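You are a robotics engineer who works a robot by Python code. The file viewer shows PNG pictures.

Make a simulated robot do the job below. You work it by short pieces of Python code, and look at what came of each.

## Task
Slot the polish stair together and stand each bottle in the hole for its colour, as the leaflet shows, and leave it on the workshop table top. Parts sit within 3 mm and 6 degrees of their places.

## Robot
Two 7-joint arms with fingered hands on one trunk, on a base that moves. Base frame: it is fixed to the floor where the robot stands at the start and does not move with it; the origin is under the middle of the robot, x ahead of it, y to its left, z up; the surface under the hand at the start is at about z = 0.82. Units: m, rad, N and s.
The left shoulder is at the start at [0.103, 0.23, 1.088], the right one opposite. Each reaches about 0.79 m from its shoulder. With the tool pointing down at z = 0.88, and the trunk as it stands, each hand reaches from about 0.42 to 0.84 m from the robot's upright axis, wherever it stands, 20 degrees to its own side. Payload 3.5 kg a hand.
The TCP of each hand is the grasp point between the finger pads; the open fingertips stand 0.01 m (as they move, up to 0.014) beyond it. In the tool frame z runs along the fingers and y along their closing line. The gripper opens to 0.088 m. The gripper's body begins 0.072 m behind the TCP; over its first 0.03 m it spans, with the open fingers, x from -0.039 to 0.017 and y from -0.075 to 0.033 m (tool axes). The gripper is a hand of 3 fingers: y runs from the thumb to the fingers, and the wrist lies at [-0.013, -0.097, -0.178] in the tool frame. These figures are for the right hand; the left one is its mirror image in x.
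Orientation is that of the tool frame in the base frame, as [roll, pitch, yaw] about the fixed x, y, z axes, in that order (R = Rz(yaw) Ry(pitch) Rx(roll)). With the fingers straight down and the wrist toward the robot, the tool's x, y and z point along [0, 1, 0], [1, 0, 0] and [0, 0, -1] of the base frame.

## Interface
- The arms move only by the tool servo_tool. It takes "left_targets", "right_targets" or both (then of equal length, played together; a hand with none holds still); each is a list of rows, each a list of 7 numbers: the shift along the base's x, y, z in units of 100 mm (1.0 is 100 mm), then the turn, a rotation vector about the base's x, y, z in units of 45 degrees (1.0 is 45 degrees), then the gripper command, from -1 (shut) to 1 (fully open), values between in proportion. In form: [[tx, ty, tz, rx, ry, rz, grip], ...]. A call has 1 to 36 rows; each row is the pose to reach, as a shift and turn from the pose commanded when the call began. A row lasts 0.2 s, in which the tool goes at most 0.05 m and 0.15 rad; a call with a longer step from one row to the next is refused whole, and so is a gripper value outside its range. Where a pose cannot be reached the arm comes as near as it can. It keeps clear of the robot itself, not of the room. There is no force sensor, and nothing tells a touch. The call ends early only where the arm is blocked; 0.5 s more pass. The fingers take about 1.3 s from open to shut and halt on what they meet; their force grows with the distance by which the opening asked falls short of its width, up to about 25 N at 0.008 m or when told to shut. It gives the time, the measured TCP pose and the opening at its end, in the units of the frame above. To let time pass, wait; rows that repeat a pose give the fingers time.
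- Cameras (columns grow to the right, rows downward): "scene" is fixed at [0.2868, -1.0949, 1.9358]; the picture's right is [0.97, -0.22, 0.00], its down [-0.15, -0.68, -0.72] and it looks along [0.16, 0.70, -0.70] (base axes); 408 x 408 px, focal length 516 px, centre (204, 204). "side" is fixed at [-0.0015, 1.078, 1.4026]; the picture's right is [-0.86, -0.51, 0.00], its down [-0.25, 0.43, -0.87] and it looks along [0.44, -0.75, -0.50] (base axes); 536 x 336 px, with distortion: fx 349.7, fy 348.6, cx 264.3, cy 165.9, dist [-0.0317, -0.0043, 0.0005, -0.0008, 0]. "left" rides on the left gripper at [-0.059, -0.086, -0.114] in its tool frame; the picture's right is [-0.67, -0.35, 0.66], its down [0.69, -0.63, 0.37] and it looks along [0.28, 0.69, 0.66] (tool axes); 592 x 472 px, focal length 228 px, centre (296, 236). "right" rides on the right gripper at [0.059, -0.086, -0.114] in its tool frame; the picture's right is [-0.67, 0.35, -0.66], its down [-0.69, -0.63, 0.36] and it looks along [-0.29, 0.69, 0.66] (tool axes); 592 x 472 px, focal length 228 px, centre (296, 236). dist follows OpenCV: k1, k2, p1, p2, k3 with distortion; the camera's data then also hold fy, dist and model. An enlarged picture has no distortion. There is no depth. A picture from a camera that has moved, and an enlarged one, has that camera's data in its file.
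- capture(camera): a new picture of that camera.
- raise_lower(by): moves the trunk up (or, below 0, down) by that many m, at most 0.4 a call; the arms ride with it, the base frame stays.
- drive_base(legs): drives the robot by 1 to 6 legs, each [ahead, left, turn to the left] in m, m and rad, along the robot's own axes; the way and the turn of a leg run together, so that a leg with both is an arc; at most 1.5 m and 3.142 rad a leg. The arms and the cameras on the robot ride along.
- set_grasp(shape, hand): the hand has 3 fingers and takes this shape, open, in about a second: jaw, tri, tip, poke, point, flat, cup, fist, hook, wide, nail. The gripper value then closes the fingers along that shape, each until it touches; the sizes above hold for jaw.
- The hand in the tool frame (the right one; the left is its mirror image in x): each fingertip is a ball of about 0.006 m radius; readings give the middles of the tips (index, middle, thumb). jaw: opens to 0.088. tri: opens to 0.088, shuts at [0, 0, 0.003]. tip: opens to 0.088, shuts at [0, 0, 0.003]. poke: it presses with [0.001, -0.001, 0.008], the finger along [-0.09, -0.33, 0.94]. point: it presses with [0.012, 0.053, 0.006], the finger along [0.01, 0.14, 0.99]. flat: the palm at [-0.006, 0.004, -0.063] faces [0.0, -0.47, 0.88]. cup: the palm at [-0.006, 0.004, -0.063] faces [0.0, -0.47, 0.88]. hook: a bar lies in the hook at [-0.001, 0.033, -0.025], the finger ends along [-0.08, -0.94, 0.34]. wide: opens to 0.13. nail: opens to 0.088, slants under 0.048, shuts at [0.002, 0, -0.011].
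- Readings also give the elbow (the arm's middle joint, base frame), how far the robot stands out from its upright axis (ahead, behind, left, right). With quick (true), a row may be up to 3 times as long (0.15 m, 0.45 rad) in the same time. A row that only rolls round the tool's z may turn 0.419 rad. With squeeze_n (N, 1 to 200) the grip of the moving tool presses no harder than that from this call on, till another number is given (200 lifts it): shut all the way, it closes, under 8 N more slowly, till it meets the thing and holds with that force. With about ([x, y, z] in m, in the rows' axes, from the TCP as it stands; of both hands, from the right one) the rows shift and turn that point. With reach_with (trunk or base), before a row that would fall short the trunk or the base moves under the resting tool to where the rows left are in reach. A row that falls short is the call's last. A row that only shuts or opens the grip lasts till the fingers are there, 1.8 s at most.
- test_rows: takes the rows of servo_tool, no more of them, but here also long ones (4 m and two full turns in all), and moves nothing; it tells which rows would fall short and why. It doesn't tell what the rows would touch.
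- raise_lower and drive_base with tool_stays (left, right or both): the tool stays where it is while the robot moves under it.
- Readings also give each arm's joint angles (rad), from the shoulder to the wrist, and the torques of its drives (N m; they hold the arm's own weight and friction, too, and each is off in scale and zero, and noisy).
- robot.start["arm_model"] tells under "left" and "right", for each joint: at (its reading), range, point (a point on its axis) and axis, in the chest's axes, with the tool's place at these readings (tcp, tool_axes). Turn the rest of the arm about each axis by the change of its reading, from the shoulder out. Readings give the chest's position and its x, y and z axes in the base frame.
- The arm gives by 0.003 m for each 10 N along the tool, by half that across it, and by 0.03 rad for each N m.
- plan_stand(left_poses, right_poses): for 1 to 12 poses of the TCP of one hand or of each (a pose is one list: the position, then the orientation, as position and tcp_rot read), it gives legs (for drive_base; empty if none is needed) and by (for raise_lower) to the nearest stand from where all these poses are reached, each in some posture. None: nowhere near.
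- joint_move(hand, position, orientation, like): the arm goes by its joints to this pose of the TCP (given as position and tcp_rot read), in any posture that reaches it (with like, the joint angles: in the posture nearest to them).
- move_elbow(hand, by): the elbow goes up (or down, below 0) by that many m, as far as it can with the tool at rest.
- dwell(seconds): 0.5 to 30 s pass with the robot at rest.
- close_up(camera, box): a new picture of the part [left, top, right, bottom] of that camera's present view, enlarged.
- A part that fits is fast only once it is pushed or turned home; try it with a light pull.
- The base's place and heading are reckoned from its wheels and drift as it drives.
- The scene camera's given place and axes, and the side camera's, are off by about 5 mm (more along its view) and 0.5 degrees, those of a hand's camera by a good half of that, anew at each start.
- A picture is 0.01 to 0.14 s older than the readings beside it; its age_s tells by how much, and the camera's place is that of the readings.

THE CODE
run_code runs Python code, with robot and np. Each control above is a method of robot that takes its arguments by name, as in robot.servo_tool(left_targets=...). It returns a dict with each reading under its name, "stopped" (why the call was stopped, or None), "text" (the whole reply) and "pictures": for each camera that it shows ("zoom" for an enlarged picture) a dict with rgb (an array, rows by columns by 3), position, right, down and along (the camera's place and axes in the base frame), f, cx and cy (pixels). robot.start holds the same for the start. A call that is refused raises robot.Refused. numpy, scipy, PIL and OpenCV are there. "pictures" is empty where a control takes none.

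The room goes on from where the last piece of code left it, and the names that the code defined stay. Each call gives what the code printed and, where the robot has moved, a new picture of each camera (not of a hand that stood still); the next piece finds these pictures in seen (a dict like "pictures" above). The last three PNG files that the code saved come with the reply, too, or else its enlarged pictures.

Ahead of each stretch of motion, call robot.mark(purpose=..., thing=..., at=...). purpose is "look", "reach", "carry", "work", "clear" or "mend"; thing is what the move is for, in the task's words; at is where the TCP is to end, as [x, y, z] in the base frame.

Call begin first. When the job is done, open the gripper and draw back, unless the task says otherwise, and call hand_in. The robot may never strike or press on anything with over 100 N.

Request:
begin()

```text
The code runs in /workdir/runs/start0.
time: 0.0
left_position: [0.5253, 0.0027, 1.1425]
left_tcp_rot: [-3.139, -0.001, 1.571]
left_opening: 0.0877
left_shape: jaw
left_fingertips: [[-0.0045, 0.0485, 0.0023], [0.0091, 0.0497, 0.0028], [0.0001, -0.0497, 0.0006]]
left_joint angles: [2.405, 0.812, -1.41, 1.597, 2.178, -1.852, 1.901]
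left_joint torques: [12.24, 3.29, 5.56, -2.58, -0.32, -0.08, 0.09]
left_elbow: [0.3371, 0.2841, 1.2714]
right_position: [0.4103, -0.3832, 1.1419]
right_tcp_rot: [3.141, -0.003, 1.571]
right_opening: 0.0875
right_shape: jaw
right_fingertips: [[0.005, 0.0489, 0.0019], [-0.009, 0.0503, 0.0027], [0.0, -0.0496, 0.0015]]
right_joint angles: [0.951, 2.473, -0.384, 1.986, 2.608, -1.234, 0.632]
right_joint torques: [2.1, 7.17, 4.17, -3.2, -0.1, 0.22, 0.06]
right_elbow: [0.0348, -0.4468, 1.2709]
trunk travel left (down, up): [-0.15, 0.305]
robot x, y, heading: [0.0022, -0.0009, -0.002]
stands out: [0.588, 0.242, 0.343, 0.521]
chest position: [0.0461, -0.0016, 1.0669]
chest axes: [[0.9696, 0.0003, -0.2448], [0.0, 1.0, 0.0012], [0.2448, -0.0011, 0.9696]]
at 0 s; pictures: scene, right, left, side
```

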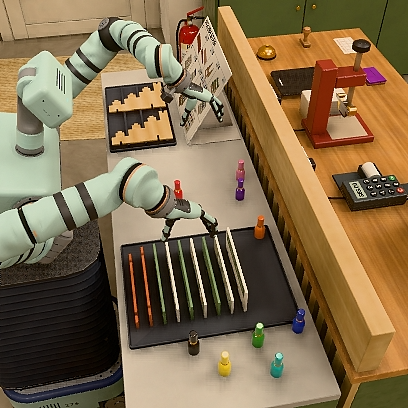

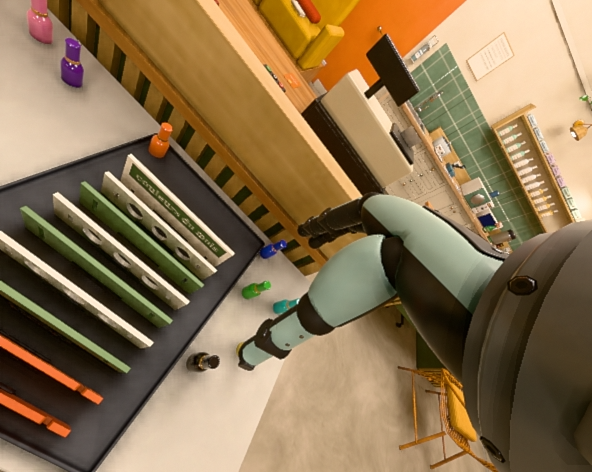

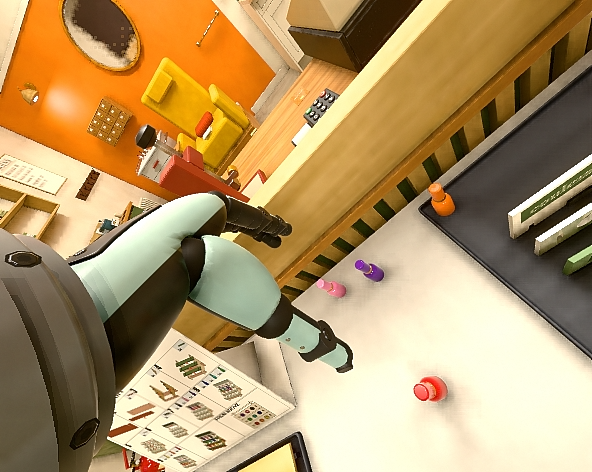

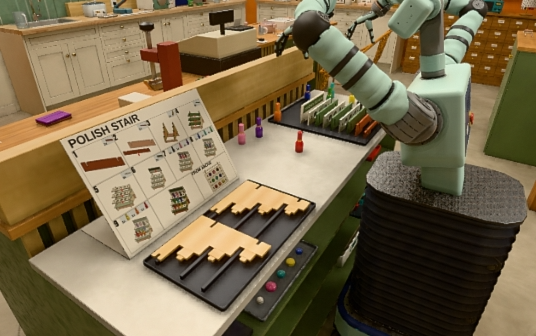

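```python
from PIL import Image
import cv2, os
print(robot.start.keys())
print(robot.start['arm_model'])
def save(p,name):
    Image.fromarray(p['rgb']).save(name)
r=robot.close_up(camera='side',box=[55,85,245,265]); z=r['pictures']['zoom']; print(z['rgb'].shape, {k:v for k,v in z.items() if k!='rgb'})
save(z,'a.png')
r=robot.close_up(camera='left',box=[100,325,300,472]); z=r['pictures']['zoom']; print(z['rgb'].shape)
save(z,'b.png')
r=robot.close_up(camera='side',box=[140,170,320,320]); z=r['pictures']['zoom']; print(z['rgb'].shape)
save(z,'c.png')
```

```text
dict_keys(['stopped', 'text', 'time', 'left_position', 'left_tcp_rot', 'left_opening', 'left_shape', 'left_fingertips', 'left_joint angles', 'left_joint torques', 'left_elbow', 'right_position', 'right_tcp_rot', 'right_opening', 'right_shape', 'right_fingertips', 'right_joint angles', 'right_joint torques', 'right_elbow', 'trunk travel left (down, up)', 'robot x, y, heading', 'stands out', 'chest position', 'chest axes', 'pictures', 'arm_model'])
{'left': {'at': [2.40454, 0.81245, -1.4104, 1.59628, 2.17887, -1.85214, 1.90101], 'range': [[-1.15192, 2.96706], [-0.40143, 2.56563], [-2.56563, 2.56563], [0.03491, 2.51327], [-2.86234, 2.86234], [-2.86234, 2.86234], [-3.00197, 3.00197]], 'point': [[0.0365, 0.1743, 0.0004], [0.0498, 0.2314, 0.0335], [0.1025, 0.2566, 0.1024], [0.2314, 0.2875, 0.2688], [0.2659, 0.2065, 0.3068], [0.3031, 0.0187, 0.3404], [0.346, 0.0186, 0.306]], 'axis': [[0.0006, -0.9557, -0.2944], [-0.7425, -0.1977, 0.64], [-0.5835, -0.2784, -0.763], [0.7855, 0.045, -0.6172], [-0.1913, 0.9662, -0.1729], [-0.9025, 0.2805, -0.3268], [-0.7803, 0.001, 0.6254]], 'slides': [False, False, False, False, False, False, False], 'tcp': [0.4409, 0.0058, 0.192], 'tool_axes': [[0.0002, 1.0, -0.0013], [0.9691, 0.0001, 0.2468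], [0.2468, -0.0013, -0.9691]]}, 'right': {'at': [0.95086, 2.47366, -0.38432, 1.98636, 2.6077, -1.23447, 0.63094], 'range': [[-1.15192, 2.96706], [-0.40143, 2.56563], [-2.56563, 2.56563], [0.03491, 2.51327], [-2.86234, 2.86234], [-2.86234, 2.86234], [-3.00197, 3.00197]], 'point': [[0.0364, -0.1718, 0.0008], [0.0526, -0.2367, 0.0089], [0.0107, -0.2989, 0.0592], [-0.0642, -0.4451, 0.1945], [0.0158, -0.4409, 0.2473], [0.1923, -0.3927, 0.3128], [0.2352, -0.3927, 0.2785]], 'axis': [[-0.0012, -0.955, 0.2966], [-0.5787, -0.2412, -0.7791], [-0.4634, -0.6888, 0.5575], [-0.4053, 0.7242, 0.5579], [0.9081, 0.2483, 0.3373], [0.7097, -0.6992, 0.0869], [0.7805, -0.0009, -0.6252]], 'slides': [False, False, False, False, False, False, False], 'tcp': [0.3301, -0.3802, 0.1645], 'tool_axes': [[0.0001, 1.0, -0.0013], [0.969, 0.0002, 0.2471], [0.2471, -0.0013, -0.969]]}}
(332, 536, 3) {'position': array([-0.0015,  1.078 ,  1.4026]), 'right': array([-0.8619, -0.5071,  0.    ]), 'down': array([-0.2535,  0.4309, -0.866 ]), 'along': array([ 0.4391, -0.7464, -0.5   ]), 'f': 633.9, 'cx': 477.7, 'cy': 149.1, 'age_s': 0.112}
(472, 592, 3)
(332, 536, 3)
at 0 s; pictures: a.png, b.png, c.png
```

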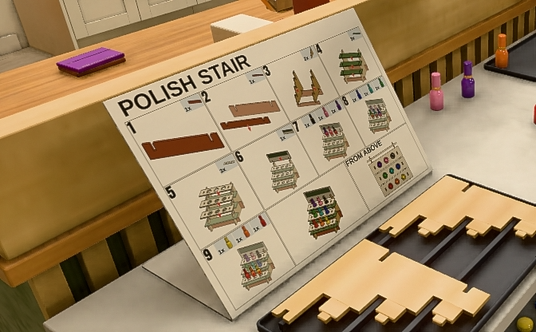

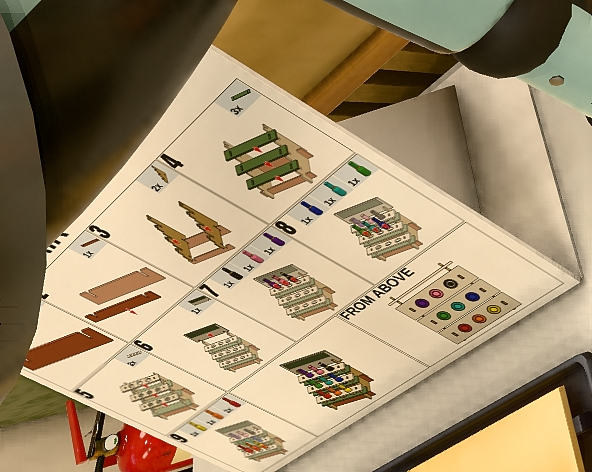

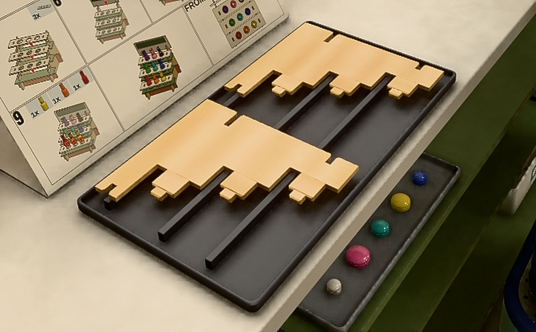

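```python
def zoom(cam,box,name=None,up=1):
    r=robot.close_up(camera=cam,box=[int(b) for b in box]); z=r['pictures']['zoom']
    if name:
        im=Image.fromarray(z['rgb'])
        if up!=1: im=im.resize((int(im.width*up),int(im.height*up)),Image.LANCZOS)
        im.save(name)
    return z
z=zoom('side',[65,125,155,181],'a.png',2)
z=zoom('side',[135,95,225,151],'b.png',2)
z=zoom('side',[95,170,185,226],'c.png',2)
```

```text
at 0 s; pictures: a.png, b.png, c.png
```

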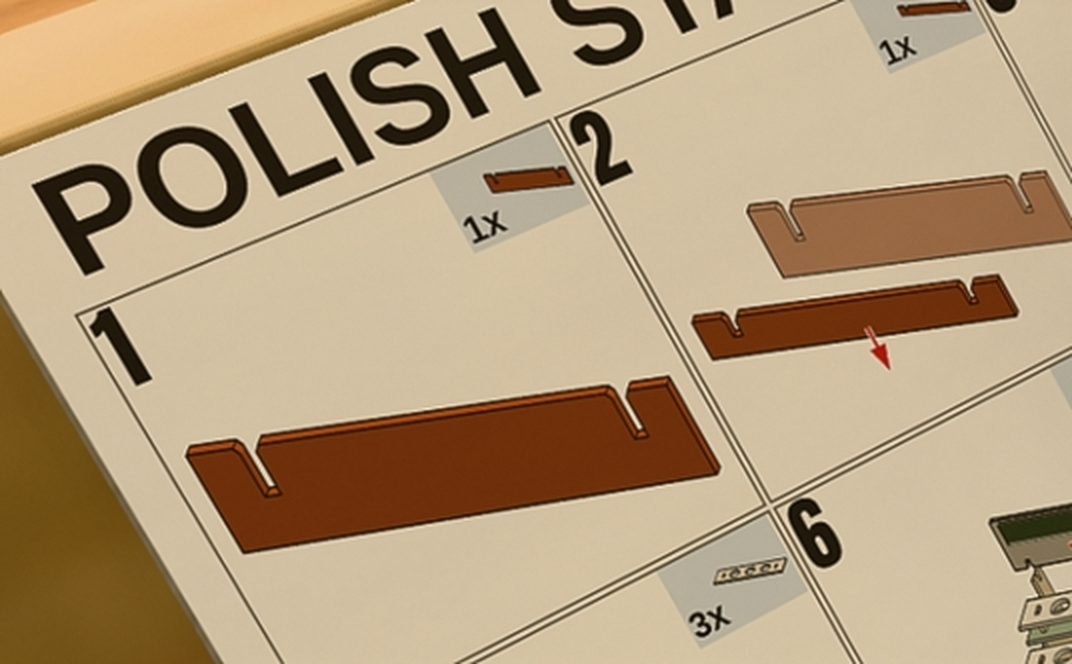

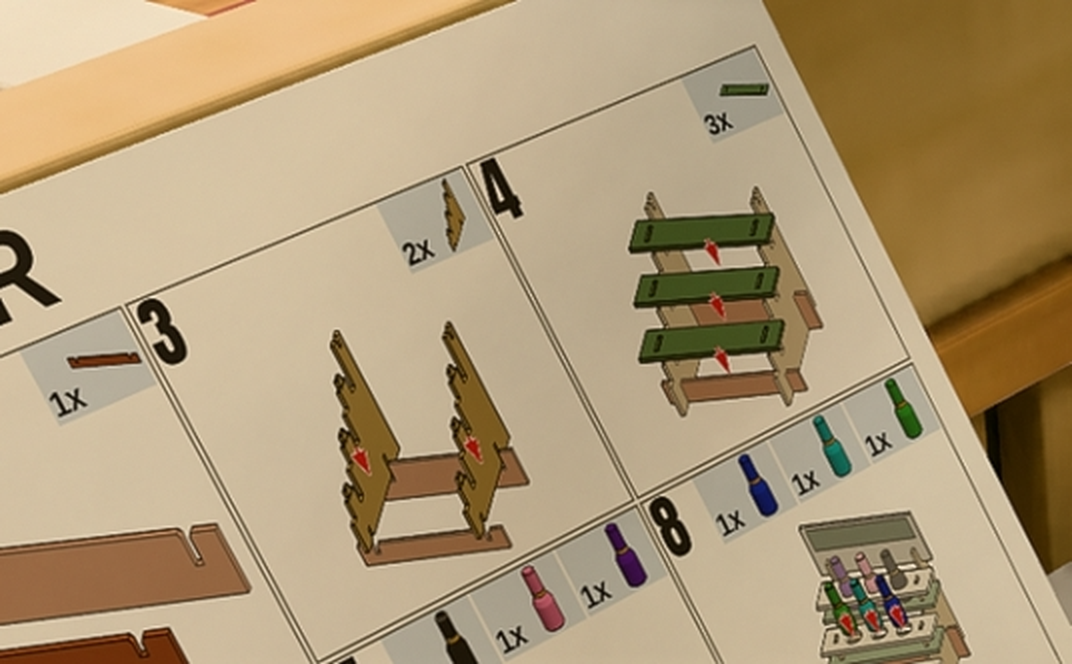

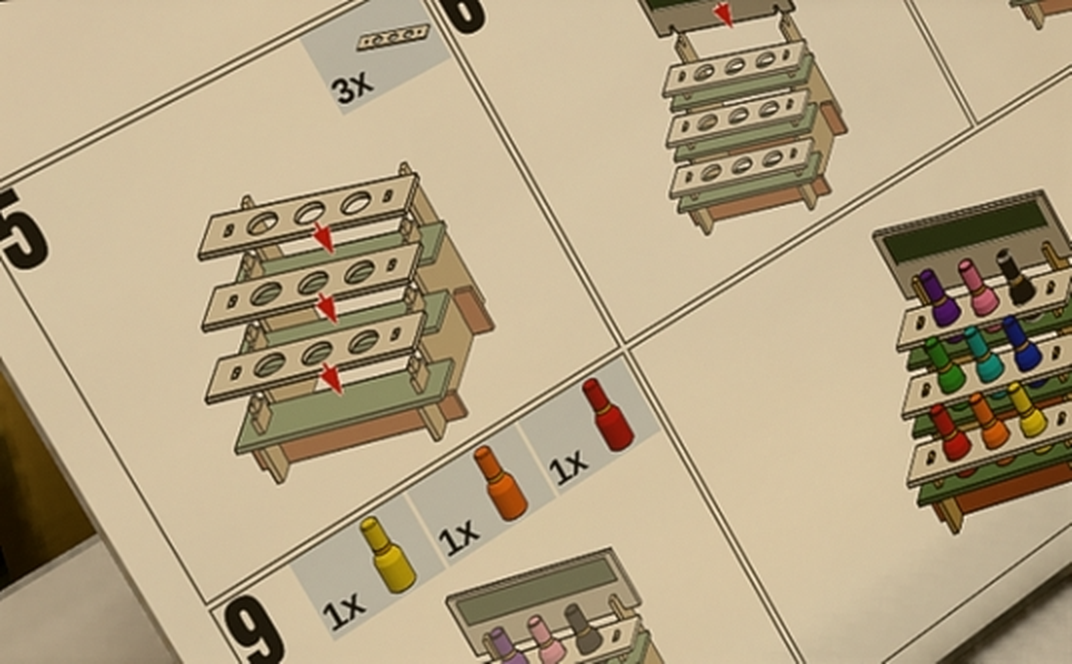

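```python
z=zoom('left',[105,335,205,415],'a.png',2)
z=zoom('left',[185,365,285,445],'b.png',2)
z=zoom('left',[95,390,195,470],'c.png',2)
```

```text
at 0 s; pictures: a.png, b.png, c.png
```

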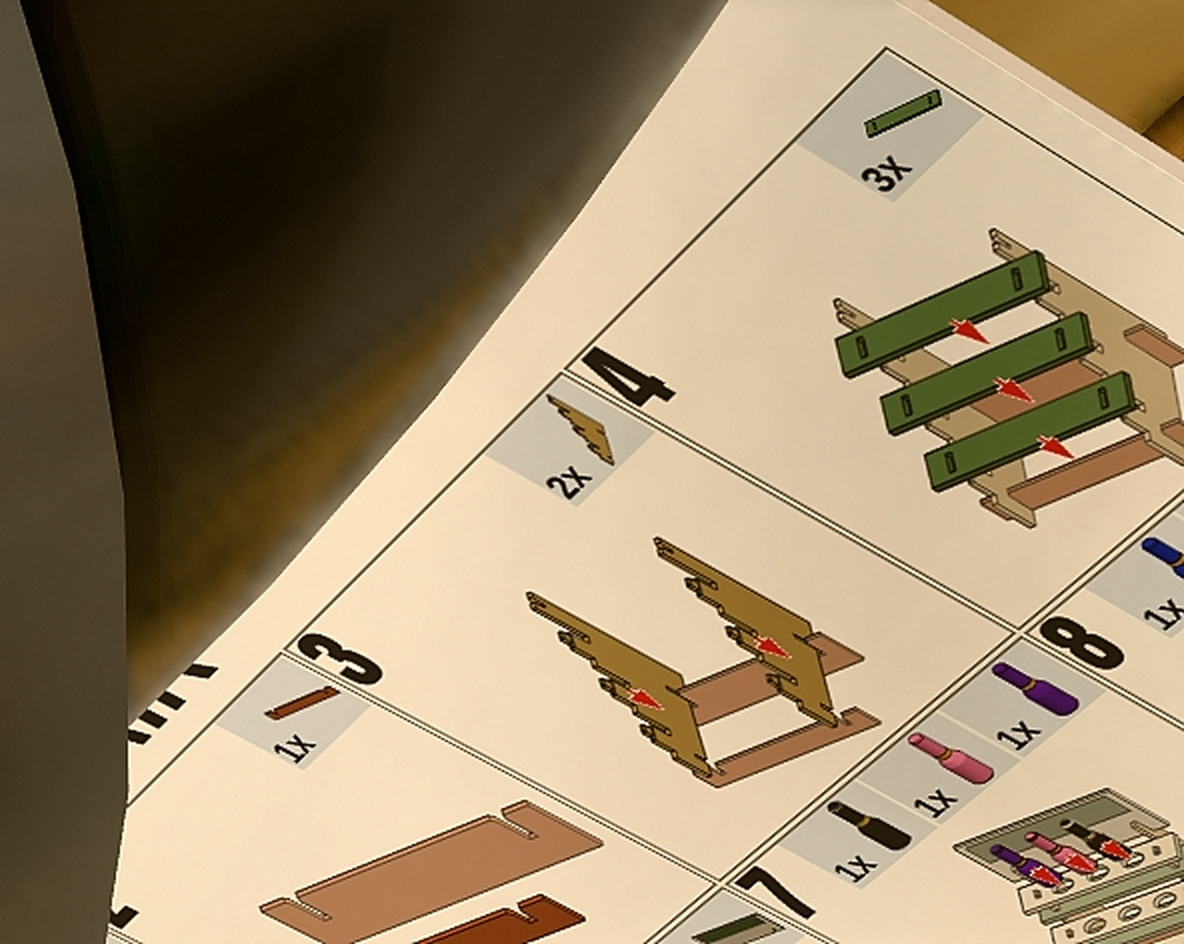

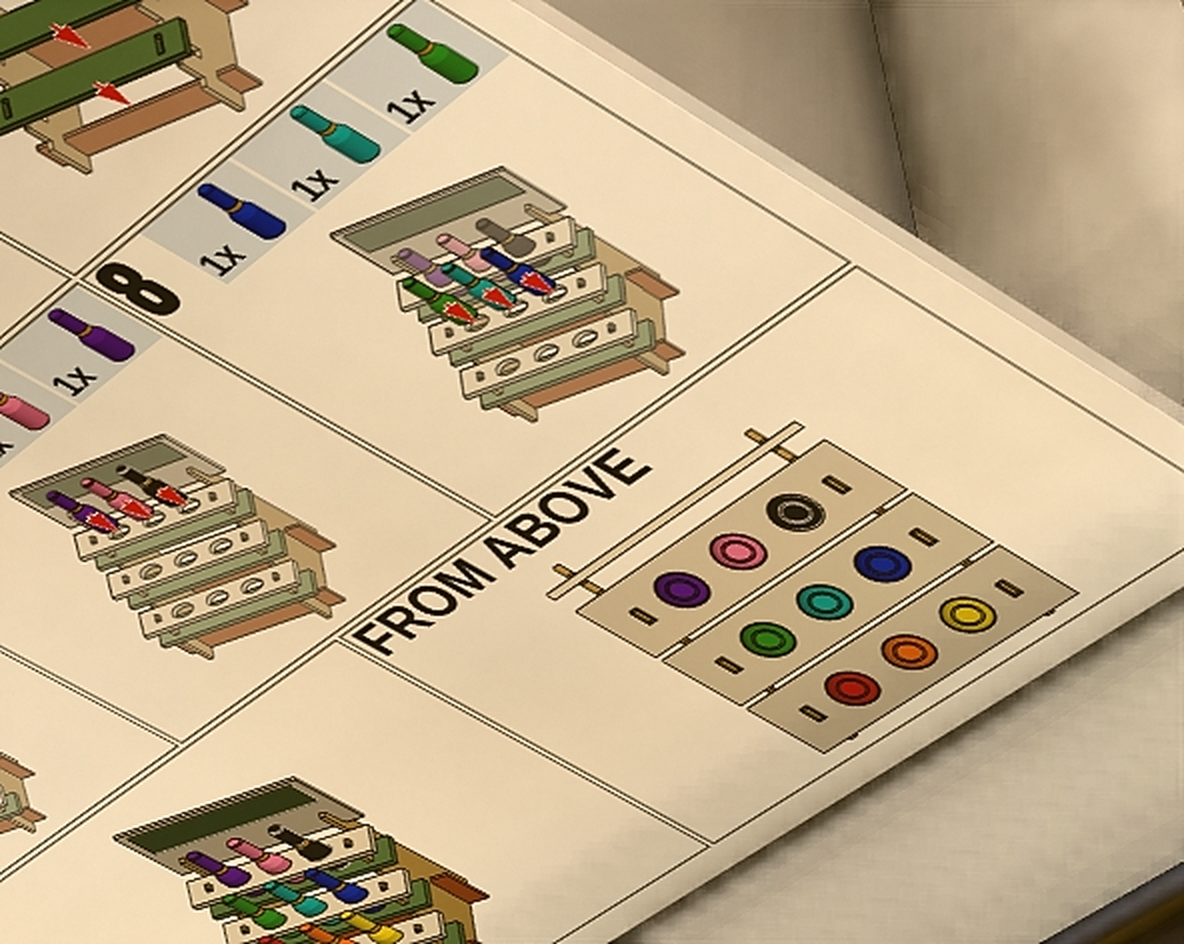

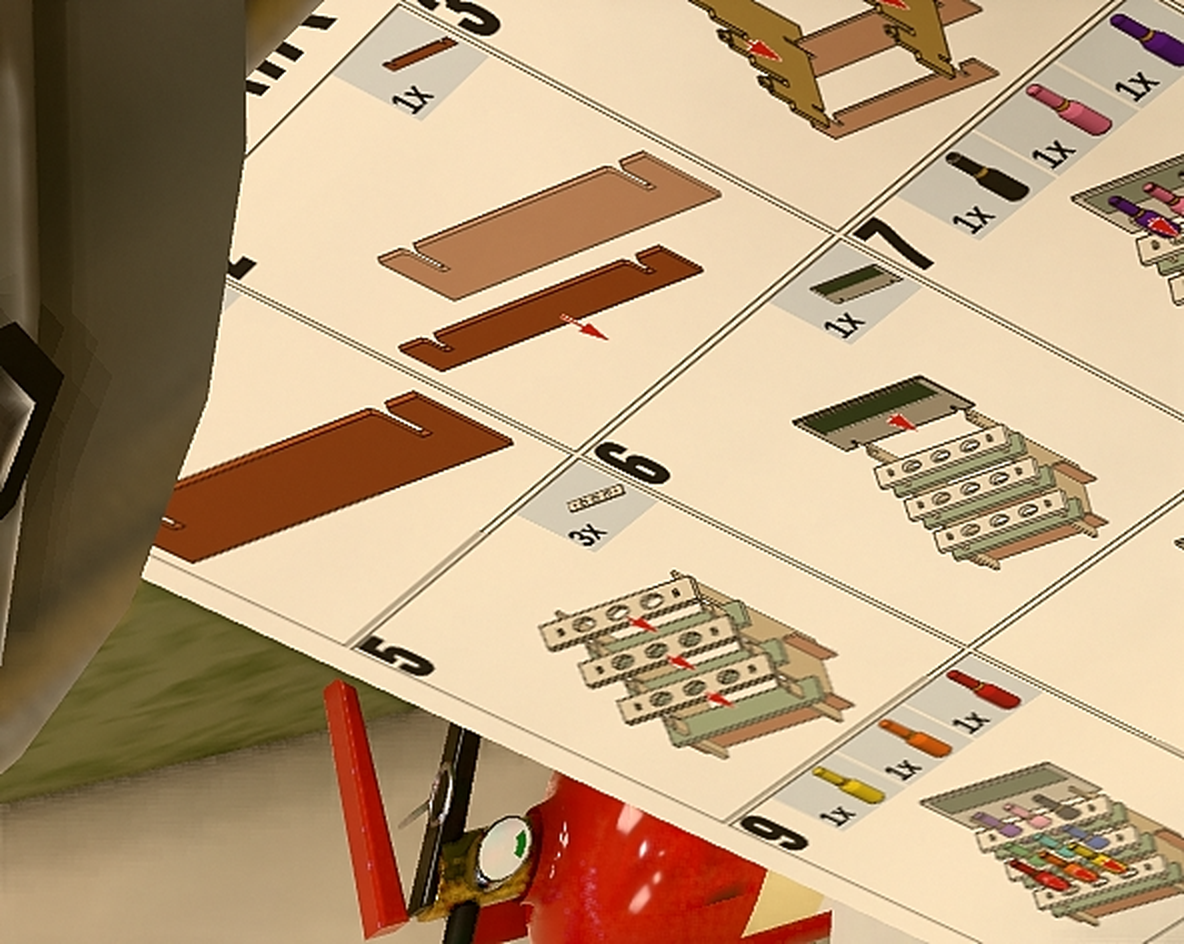

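```python
z=zoom('scene',[115,215,265,365],'a.png',3)
z=zoom('scene',[95,70,195,170],'b.png',3)
z=zoom('right',[0,140,280,472],'c.png',2)
```

```text
at 0 s; pictures: a.png, b.png, c.png
```

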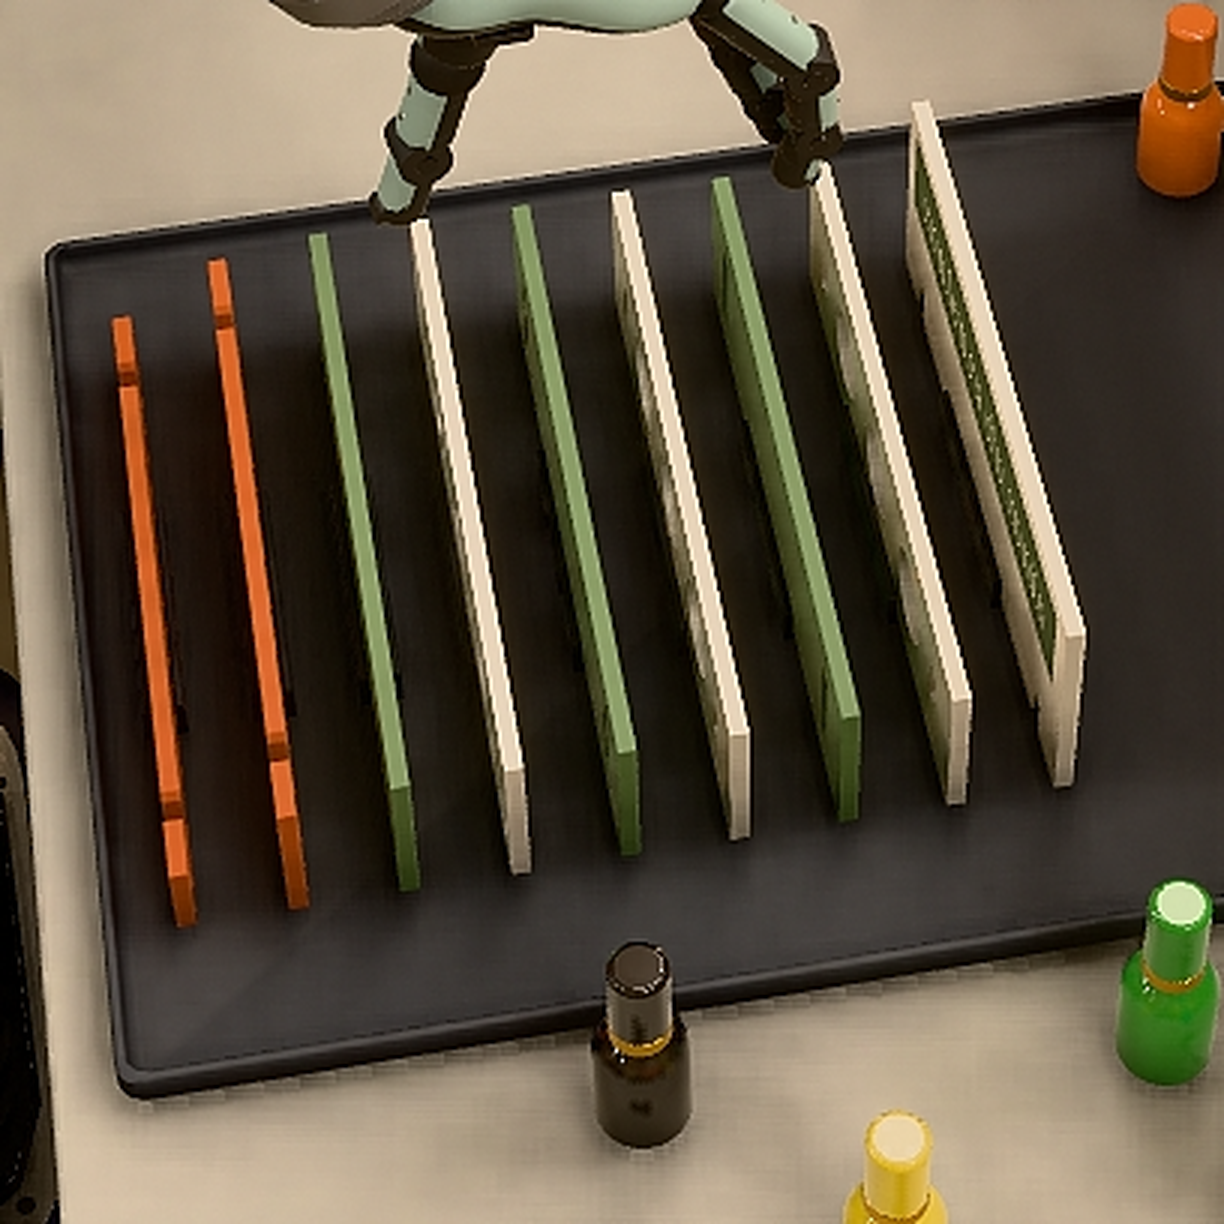

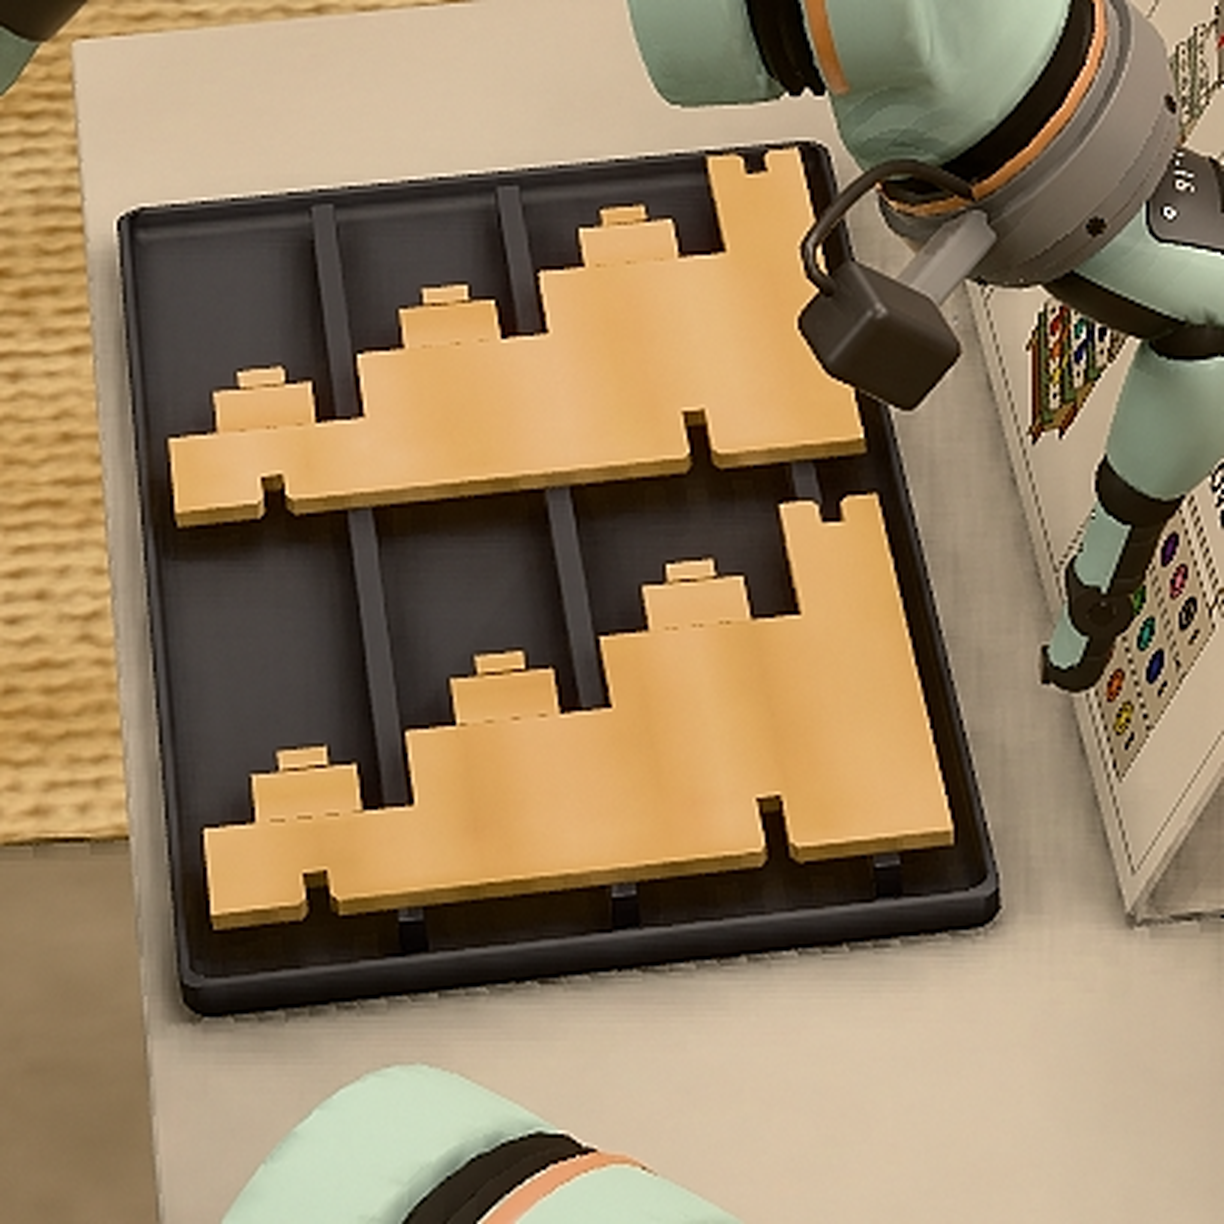

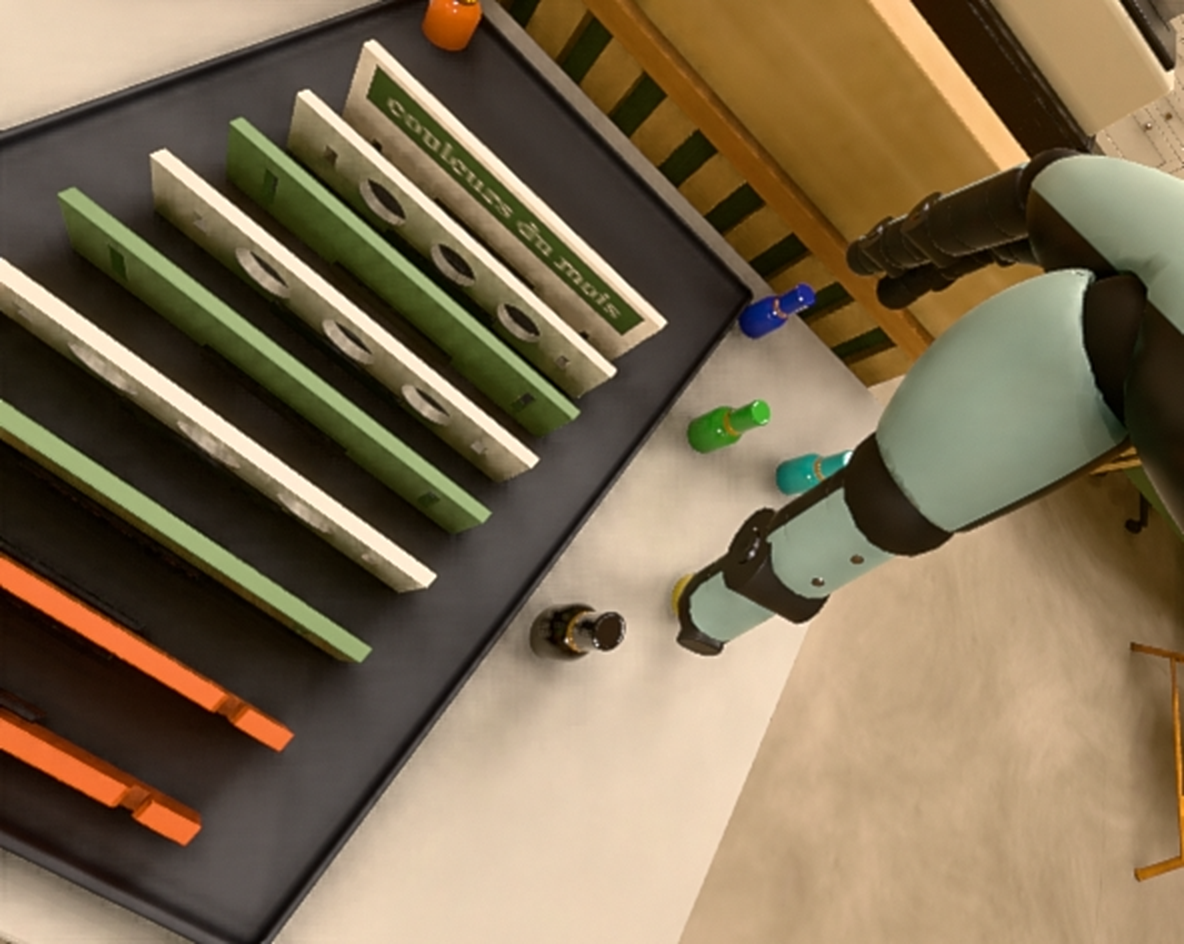

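```python
from scipy.spatial.transform import Rotation as Rot
from scipy.optimize import least_squares
import pickle
np.set_printoptions(precision=4,suppress=True,linewidth=160)
def camR(p):
    R=np.stack([np.array(p['right'],float),np.array(p['down'],float),np.array(p['along'],float)],1)
    U,_,Vt=np.linalg.svd(R); return U@Vt
def ray(p,u,v):
    d=camR(p)@np.array([(u-p['cx'])/p['f'],(v-p['cy'])/p.get('fy',p['f']),1.0]); return np.array(p['position'],float),d/np.linalg.norm(d)
def onz(p,u,v,z):
    o,d=ray(p,u,v); return o+d*(z-o[2])/d[2]
def proj(p,P):
    q=(np.atleast_2d(P)-np.array(p['position'],float))@camR(p)
    return np.stack([p['cx']+p['f']*q[:,0]/q[:,2],p['cy']+p.get('fy',p['f'])*q[:,1]/q[:,2]],1)
def tri(*obs):
    A=np.zeros((3,3));b=np.zeros(3);rs=[]
    for p,u,v in obs:
        o,d=ray(p,u,v);M=np.eye(3)-np.outer(d,d);A+=M;b+=M@o;rs.append((o,M))
    X=np.linalg.solve(A,b);return X,[round(float(np.linalg.norm(M@(X-o)))*1000,1) for o,M in rs]
def meta(p): return {k:v for k,v in p.items() if k!='rgb'}
S0=robot.start['pictures']
for k in S0: print(k,meta(S0[k]))
zs1=zoom('scene',[115,215,265,365]); zs2=zoom('scene',[95,70,195,170]); zr1=zoom('right',[0,140,280,472])
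print(meta(zs1),meta(zs2),meta(zr1))
# top corners (near end) scene zoom (x3) / right zoom (x2)
pairs={'sign_near':((1075,632),(664,322)),'sign_far':((921,102),(371,42)),'w3_near':((961,699),(613,372)),'g3_near':((851,715),(576,413)),'g3_far':((721,179),(237,120)),
'w2_near':((740,733),(535,464)),'w2_far':((621,192),(158,152)),'g2_near':((627,751),(487,516)),'g2_far':((521,207),(67,191)),'w1_near':((514,769),(432,582)),'g1_near':((401,786),(366,654)),'r2_near':((289,817),(287,742)),'r1_near':((178,874),(194,832))}
for k,(a,b) in pairs.items():
    print(k,tri((zs1,a[0]/3,a[1]/3),(zr1,b[0]/2,b[1]/2)))
```

```text
scene {'position': array([ 0.2868, -1.0949,  1.9358]), 'right': array([ 0.975 , -0.2224,  0.    ]), 'down': array([-0.1549, -0.6791, -0.7175]), 'along': array([ 0.1595,  0.6995, -0.6966]), 'f': 515.8, 'cx': 204.0, 'cy': 204.0, 'age_s': 0.108}
right {'position': array([ 0.3234, -0.3239,  1.2566]), 'right': array([ 0.3489, -0.6705,  0.6547]), 'down': array([-0.6294, -0.6853, -0.3663]), 'along': array([ 0.6943, -0.2843, -0.6612]), 'f': 228.5, 'cx': 296.0, 'cy': 236.0, 'age_s': 0.095}
left {'position': array([ 0.4377, -0.0569,  1.2574]), 'right': array([-0.3483, -0.6693, -0.6563]), 'down': array([-0.6298,  0.6856, -0.365 ]), 'along': array([ 0.6943,  0.2861, -0.6603]), 'f': 228.5, 'cx': 296.0, 'cy': 236.0, 'age_s': 0.102}
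side {'position': array([-0.0015,  1.078 ,  1.4026]), 'right': array([-0.8619, -0.5071,  0.    ]), 'down': array([-0.2535,  0.4309, -0.866 ]), 'along': array([ 0.4391, -0.7464, -0.5   ]), 'f': 349.7, 'cx': 264.3, 'cy': 165.9, 'fy': 348.6, 'dist': array([-0.0317, -0.0043,  0.0005, -0.0008,  0.    ]), 'model': 'radial', 'age_s': 0.112}
{'position': array([ 0.2868, -1.0949,  1.9358]), 'right': array([ 0.975 , -0.2224,  0.    ]), 'down': array([-0.1549, -0.6791, -0.7175]), 'along': array([ 0.1595,  0.6995, -0.6966]), 'f': 1403.1, 'cx': 242.1, 'cy': -29.9, 'age_s': 0.108} {'position': array([ 0.2868, -1.0949,  1.9358]), 'right': array([ 0.975 , -0.2224,  0.    ]), 'down': array([-0.1549, -0.6791, -0.7175]), 'along': array([ 0.1595,  0.6995, -0.6966]), 'f': 2104.6, 'cx': 444.7, 'cy': 546.7, 'age_s': 0.108} {'position': array([ 0.3234, -0.3239,  1.2566]), 'right': array([ 0.3489, -0.6705,  0.6547]), 'down': array([-0.6294, -0.6853, -0.3663]), 'along': array([ 0.6943, -0.2843, -0.6612]), 'f': 324.8, 'cx': 420.8, 'cy': 136.5, 'age_s': 0.095}
sign_near (array([ 0.5529, -0.3852,  0.9021]), [3.8, 3.8])
sign_far (array([ 0.5651, -0.1618,  0.8974]), [3.9, 3.9])
w3_near (array([ 0.5183, -0.3841,  0.8773]), [4.2, 4.2])
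g3_near (array([ 0.4842, -0.3824,  0.8779]), [4.2, 4.2])
g3_far (array([ 0.4954, -0.1589,  0.8731]), [4.4, 4.4])
w2_near (array([ 0.449 , -0.3824,  0.8798]), [5.0, 5.0])
w2_far (array([ 0.4605, -0.1578,  0.8743]), [4.6, 4.6])
g2_near (array([ 0.4153, -0.3804,  0.8798]), [4.3, 4.3])
g2_far (array([ 0.4255, -0.1582,  0.8765]), [4.8, 4.8])
w1_near (array([ 0.3806, -0.38  ,  0.8817]), [4.7, 4.7])
g1_near (array([ 0.3471, -0.378 ,  0.8818]), [4.4, 4.4])
r2_near (array([ 0.3132, -0.3772,  0.8765]), [4.6, 4.6])
r1_near (array([ 0.2793, -0.375 ,  0.8556]), [3.9, 3.9])
at 0 s; pictures: 014_zoom.png, 015_zoom.png, 016_zoom.png
```

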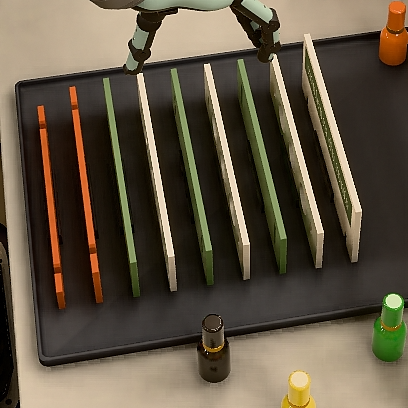

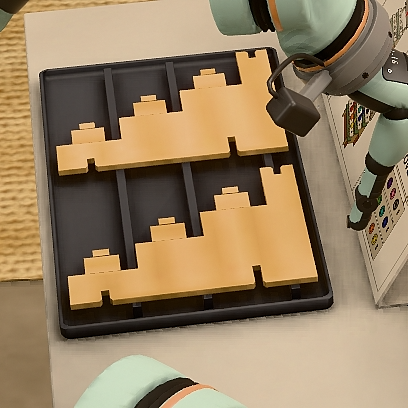

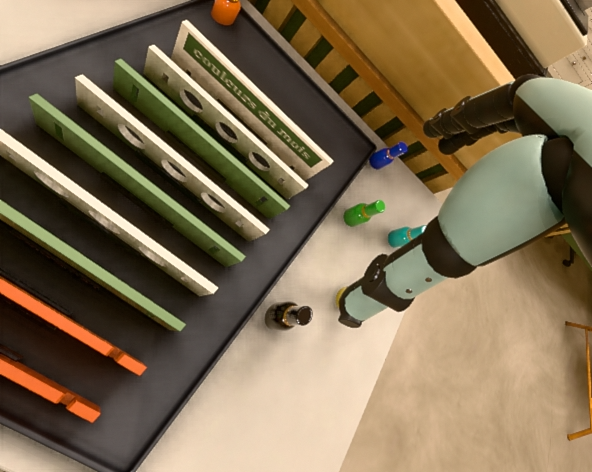

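```python
def rect(p,z,x0,x1,y0,y1,res=0.001):
    xs=np.arange(x1,x0,-res); ys=np.arange(y1,y0,-res)
    X,Y=np.meshgrid(xs,ys,indexing='ij')
    uv=proj(p,np.stack([X.ravel(),Y.ravel(),np.full(X.size,z)],1)).reshape(X.shape+(2,)).astype(np.float32)-0.5
    return cv2.remap(p['rgb'],uv[...,0],uv[...,1],cv2.INTER_CUBIC)
def grid(im,x0,x1,y0,y1,res,step=0.05):
    im=im.copy()
    for x in np.arange(np.ceil(x0/step)*step,x1,step):
        r=int(round((x1-x)/res)); cv2.line(im,(0,r),(im.shape[1],r),(0,255,255),1); cv2.putText(im,'%.2f'%x,(2,r-2),0,0.4,(255,255,255),1)
    for y in np.arange(np.ceil(y0/step)*step,y1,step):
        c=int(round((y1-y)/res)); cv2.line(im,(c,0),(c,im.shape[0]),(0,255,255),1); cv2.putText(im,'%.2f'%y,(c+2,12),0,0.4,(255,255,255),1)
    return im
im=rect(S0['scene'],0.82,0.1,0.8,-0.7,0.8,0.001)
Image.fromarray(grid(im,0.1,0.8,-0.7,0.8,0.001,0.1)).save('a.png')
zd1=zoom('side',[140,205,280,293],'b.png',2.5)
zd2=zoom('side',[200,165,320,240],'c.png',2.5)
```

```text
at 0 s; pictures: a.png, b.png, c.png
```

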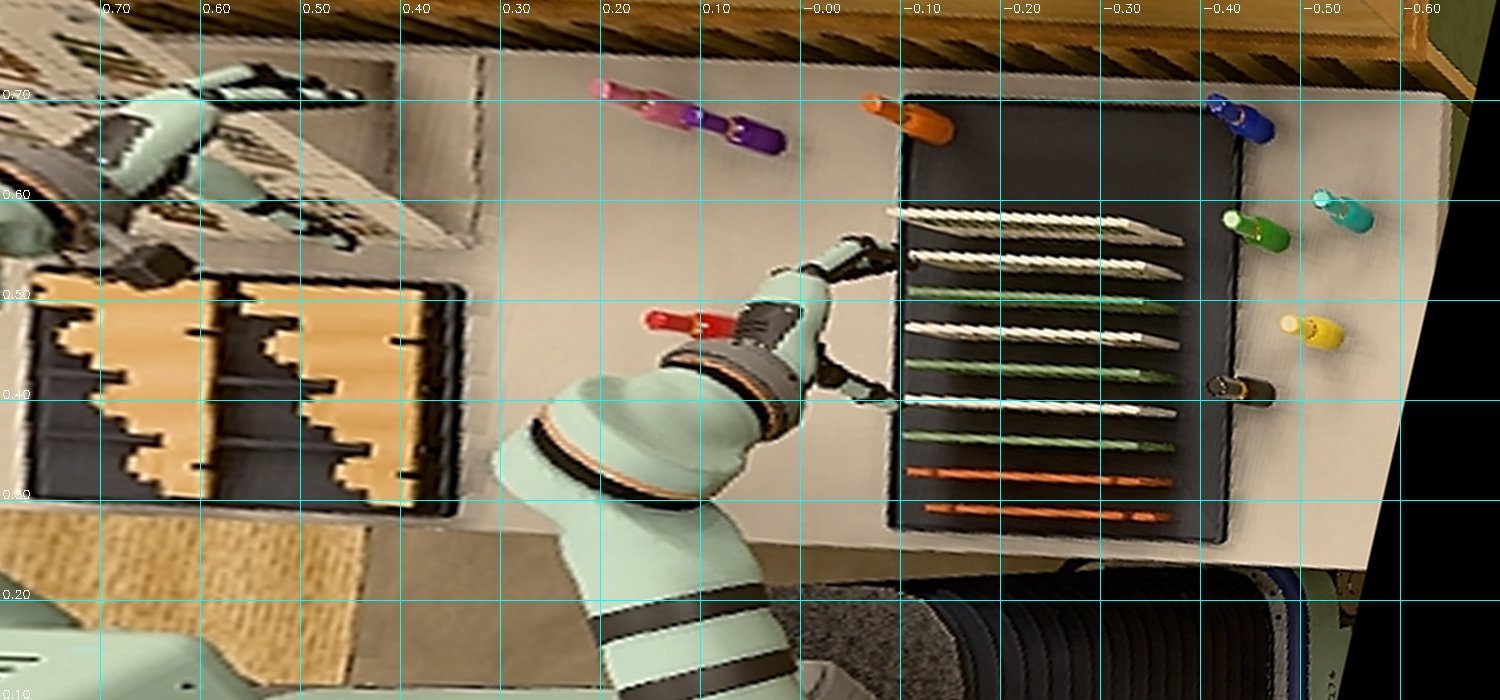

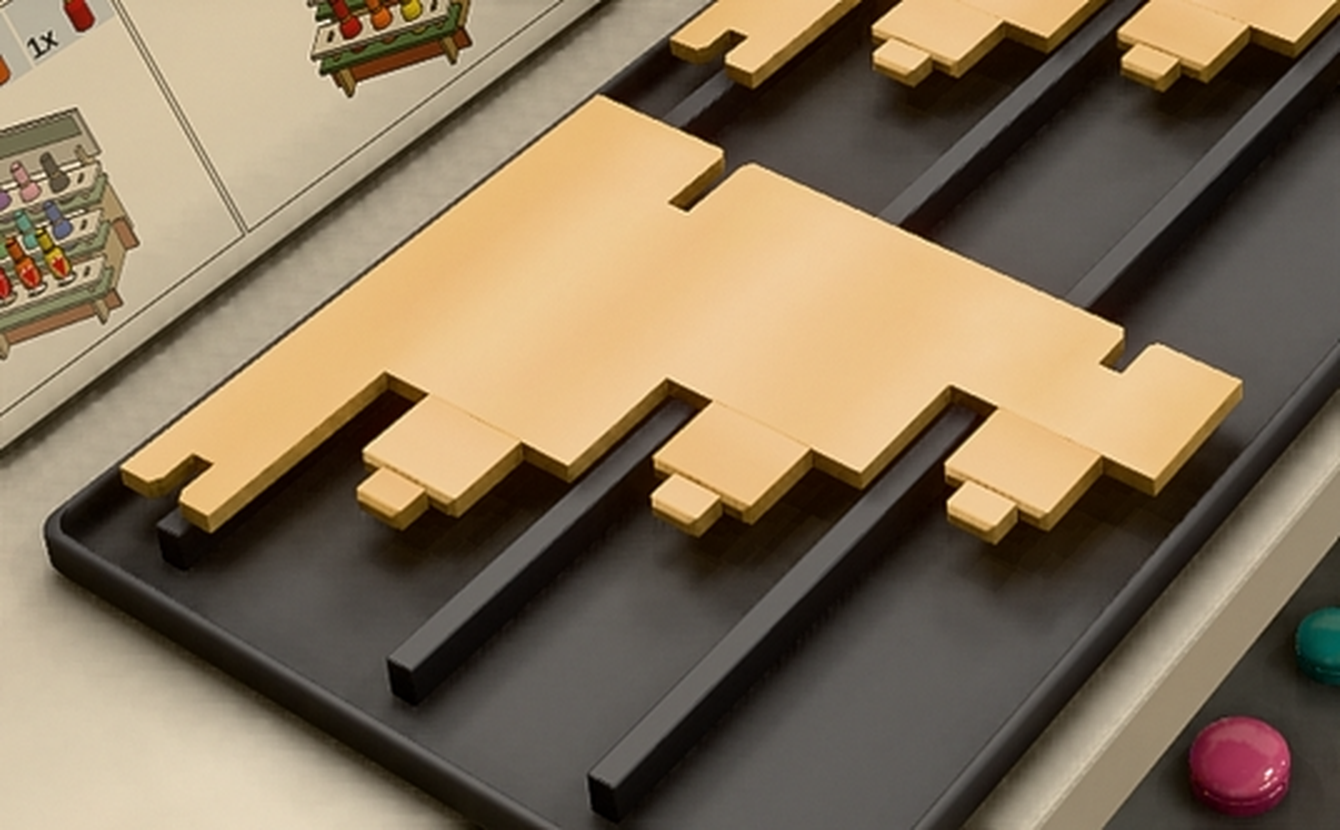

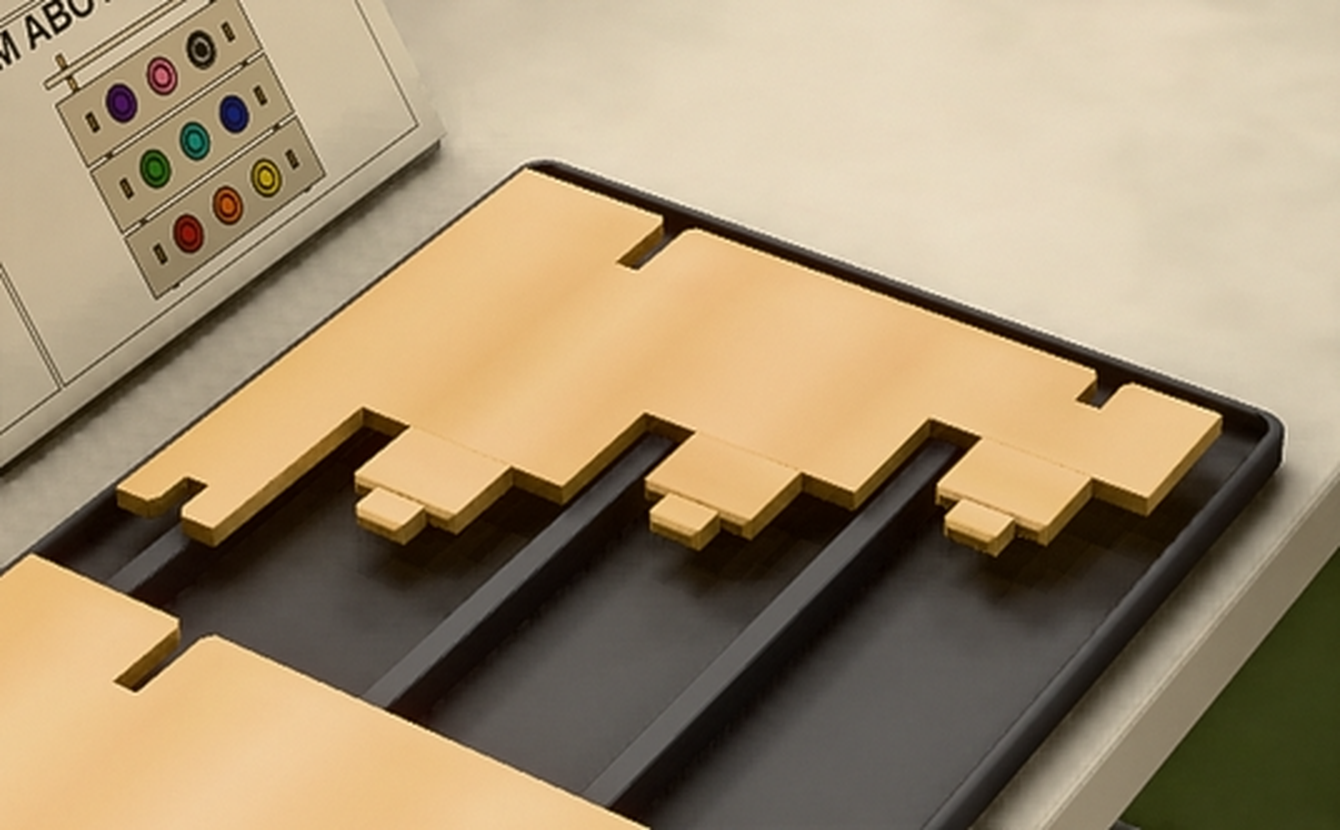

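```python
# side B (far from robot centre, left) & side A
pA={'A_frontbot':((210,917),(1222,417)),'A_backbot':((953,829),(527,169)),'A_tread1':((204,829),(1147,498)),'A_tread2':((406,730),(854,492)),'A_tread3':((601,636),(562,486)),'A_postfront':((779,505),(213,531)),'A_postback':((876,495),(117,487)),'A_in1':((411,805),(931,418)),'A_in2':((609,707),(646,412)),'A_in3':((797,614),(363,407))}
for k,(a,b) in pA.items(): print(k,tri((zs2,a[0]/3,a[1]/3),(zd2,b[0]/2.5,b[1]/2.5)))
pB={'B_frontbot':((175,514),(1242,382)),'B_backbot':((864,438),(599,96)),'B_tread1':((168,437),(1155,478)),'B_tread2':((356,354),(861,473)),'B_tread3':((537,272),(568,466)),'B_postfront':((707,158),(211,517)),'B_postback':((798,149),(121,466))}
for k,(a,b) in pB.items(): print(k,tri((zs2,a[0]/3,a[1]/3),(zd1,b[0]/2.5,b[1]/2.5)))
im=rect(zd2,0.843,0.27,0.54,0.33,0.56,0.00025)
Image.fromarray(grid(im,0.27,0.54,0.33,0.56,0.00025,0.02)).save('a.png')
im=rect(zs2,0.843,0.27,0.54,0.33,0.56,0.00025)
Image.fromarray(grid(im,0.27,0.54,0.33,0.56,0.00025,0.02)).save('b.png')
```

```text
A_frontbot (array([0.2874, 0.3531, 0.8444]), [6.3, 6.3])
A_backbot (array([0.4977, 0.3432, 0.8451]), [7.1, 7.1])
A_tread1 (array([0.2894, 0.3931, 0.8452]), [6.6, 6.6])
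A_tread2 (array([0.3511, 0.4262, 0.8455]), [7.0, 7.0])
A_tread3 (array([0.4129, 0.4592, 0.8456]), [7.2, 7.2])
A_postfront (array([0.4753, 0.5147, 0.845 ]), [7.4, 7.4])
A_postback (array([0.5051, 0.5128, 0.8454]), [7.2, 7.2])
A_in1 (array([0.3486, 0.3904, 0.8454]), [6.5, 6.5])
A_in2 (array([0.4105, 0.4236, 0.8457]), [6.7, 6.7])
A_in3 (array([0.4719, 0.457 , 0.8457]), [6.6, 6.6])
B_frontbot (array([0.2961, 0.5531, 0.8451]), [6.8, 6.8])
B_backbot (array([0.5064, 0.5436, 0.8454]), [7.6, 7.6])
B_tread1 (array([0.2976, 0.593 , 0.8465]), [7.1, 7.1])
B_tread2 (array([0.3593, 0.6262, 0.8459]), [7.3, 7.3])
B_tread3 (array([0.421 , 0.6596, 0.846 ]), [7.4, 7.4])
B_postfront (array([0.4838, 0.7143, 0.8457]), [8.2, 8.2])
B_postback (array([0.514 , 0.7131, 0.8458]), [7.8, 7.8])
at 0 s; pictures: a.png, b.png
```

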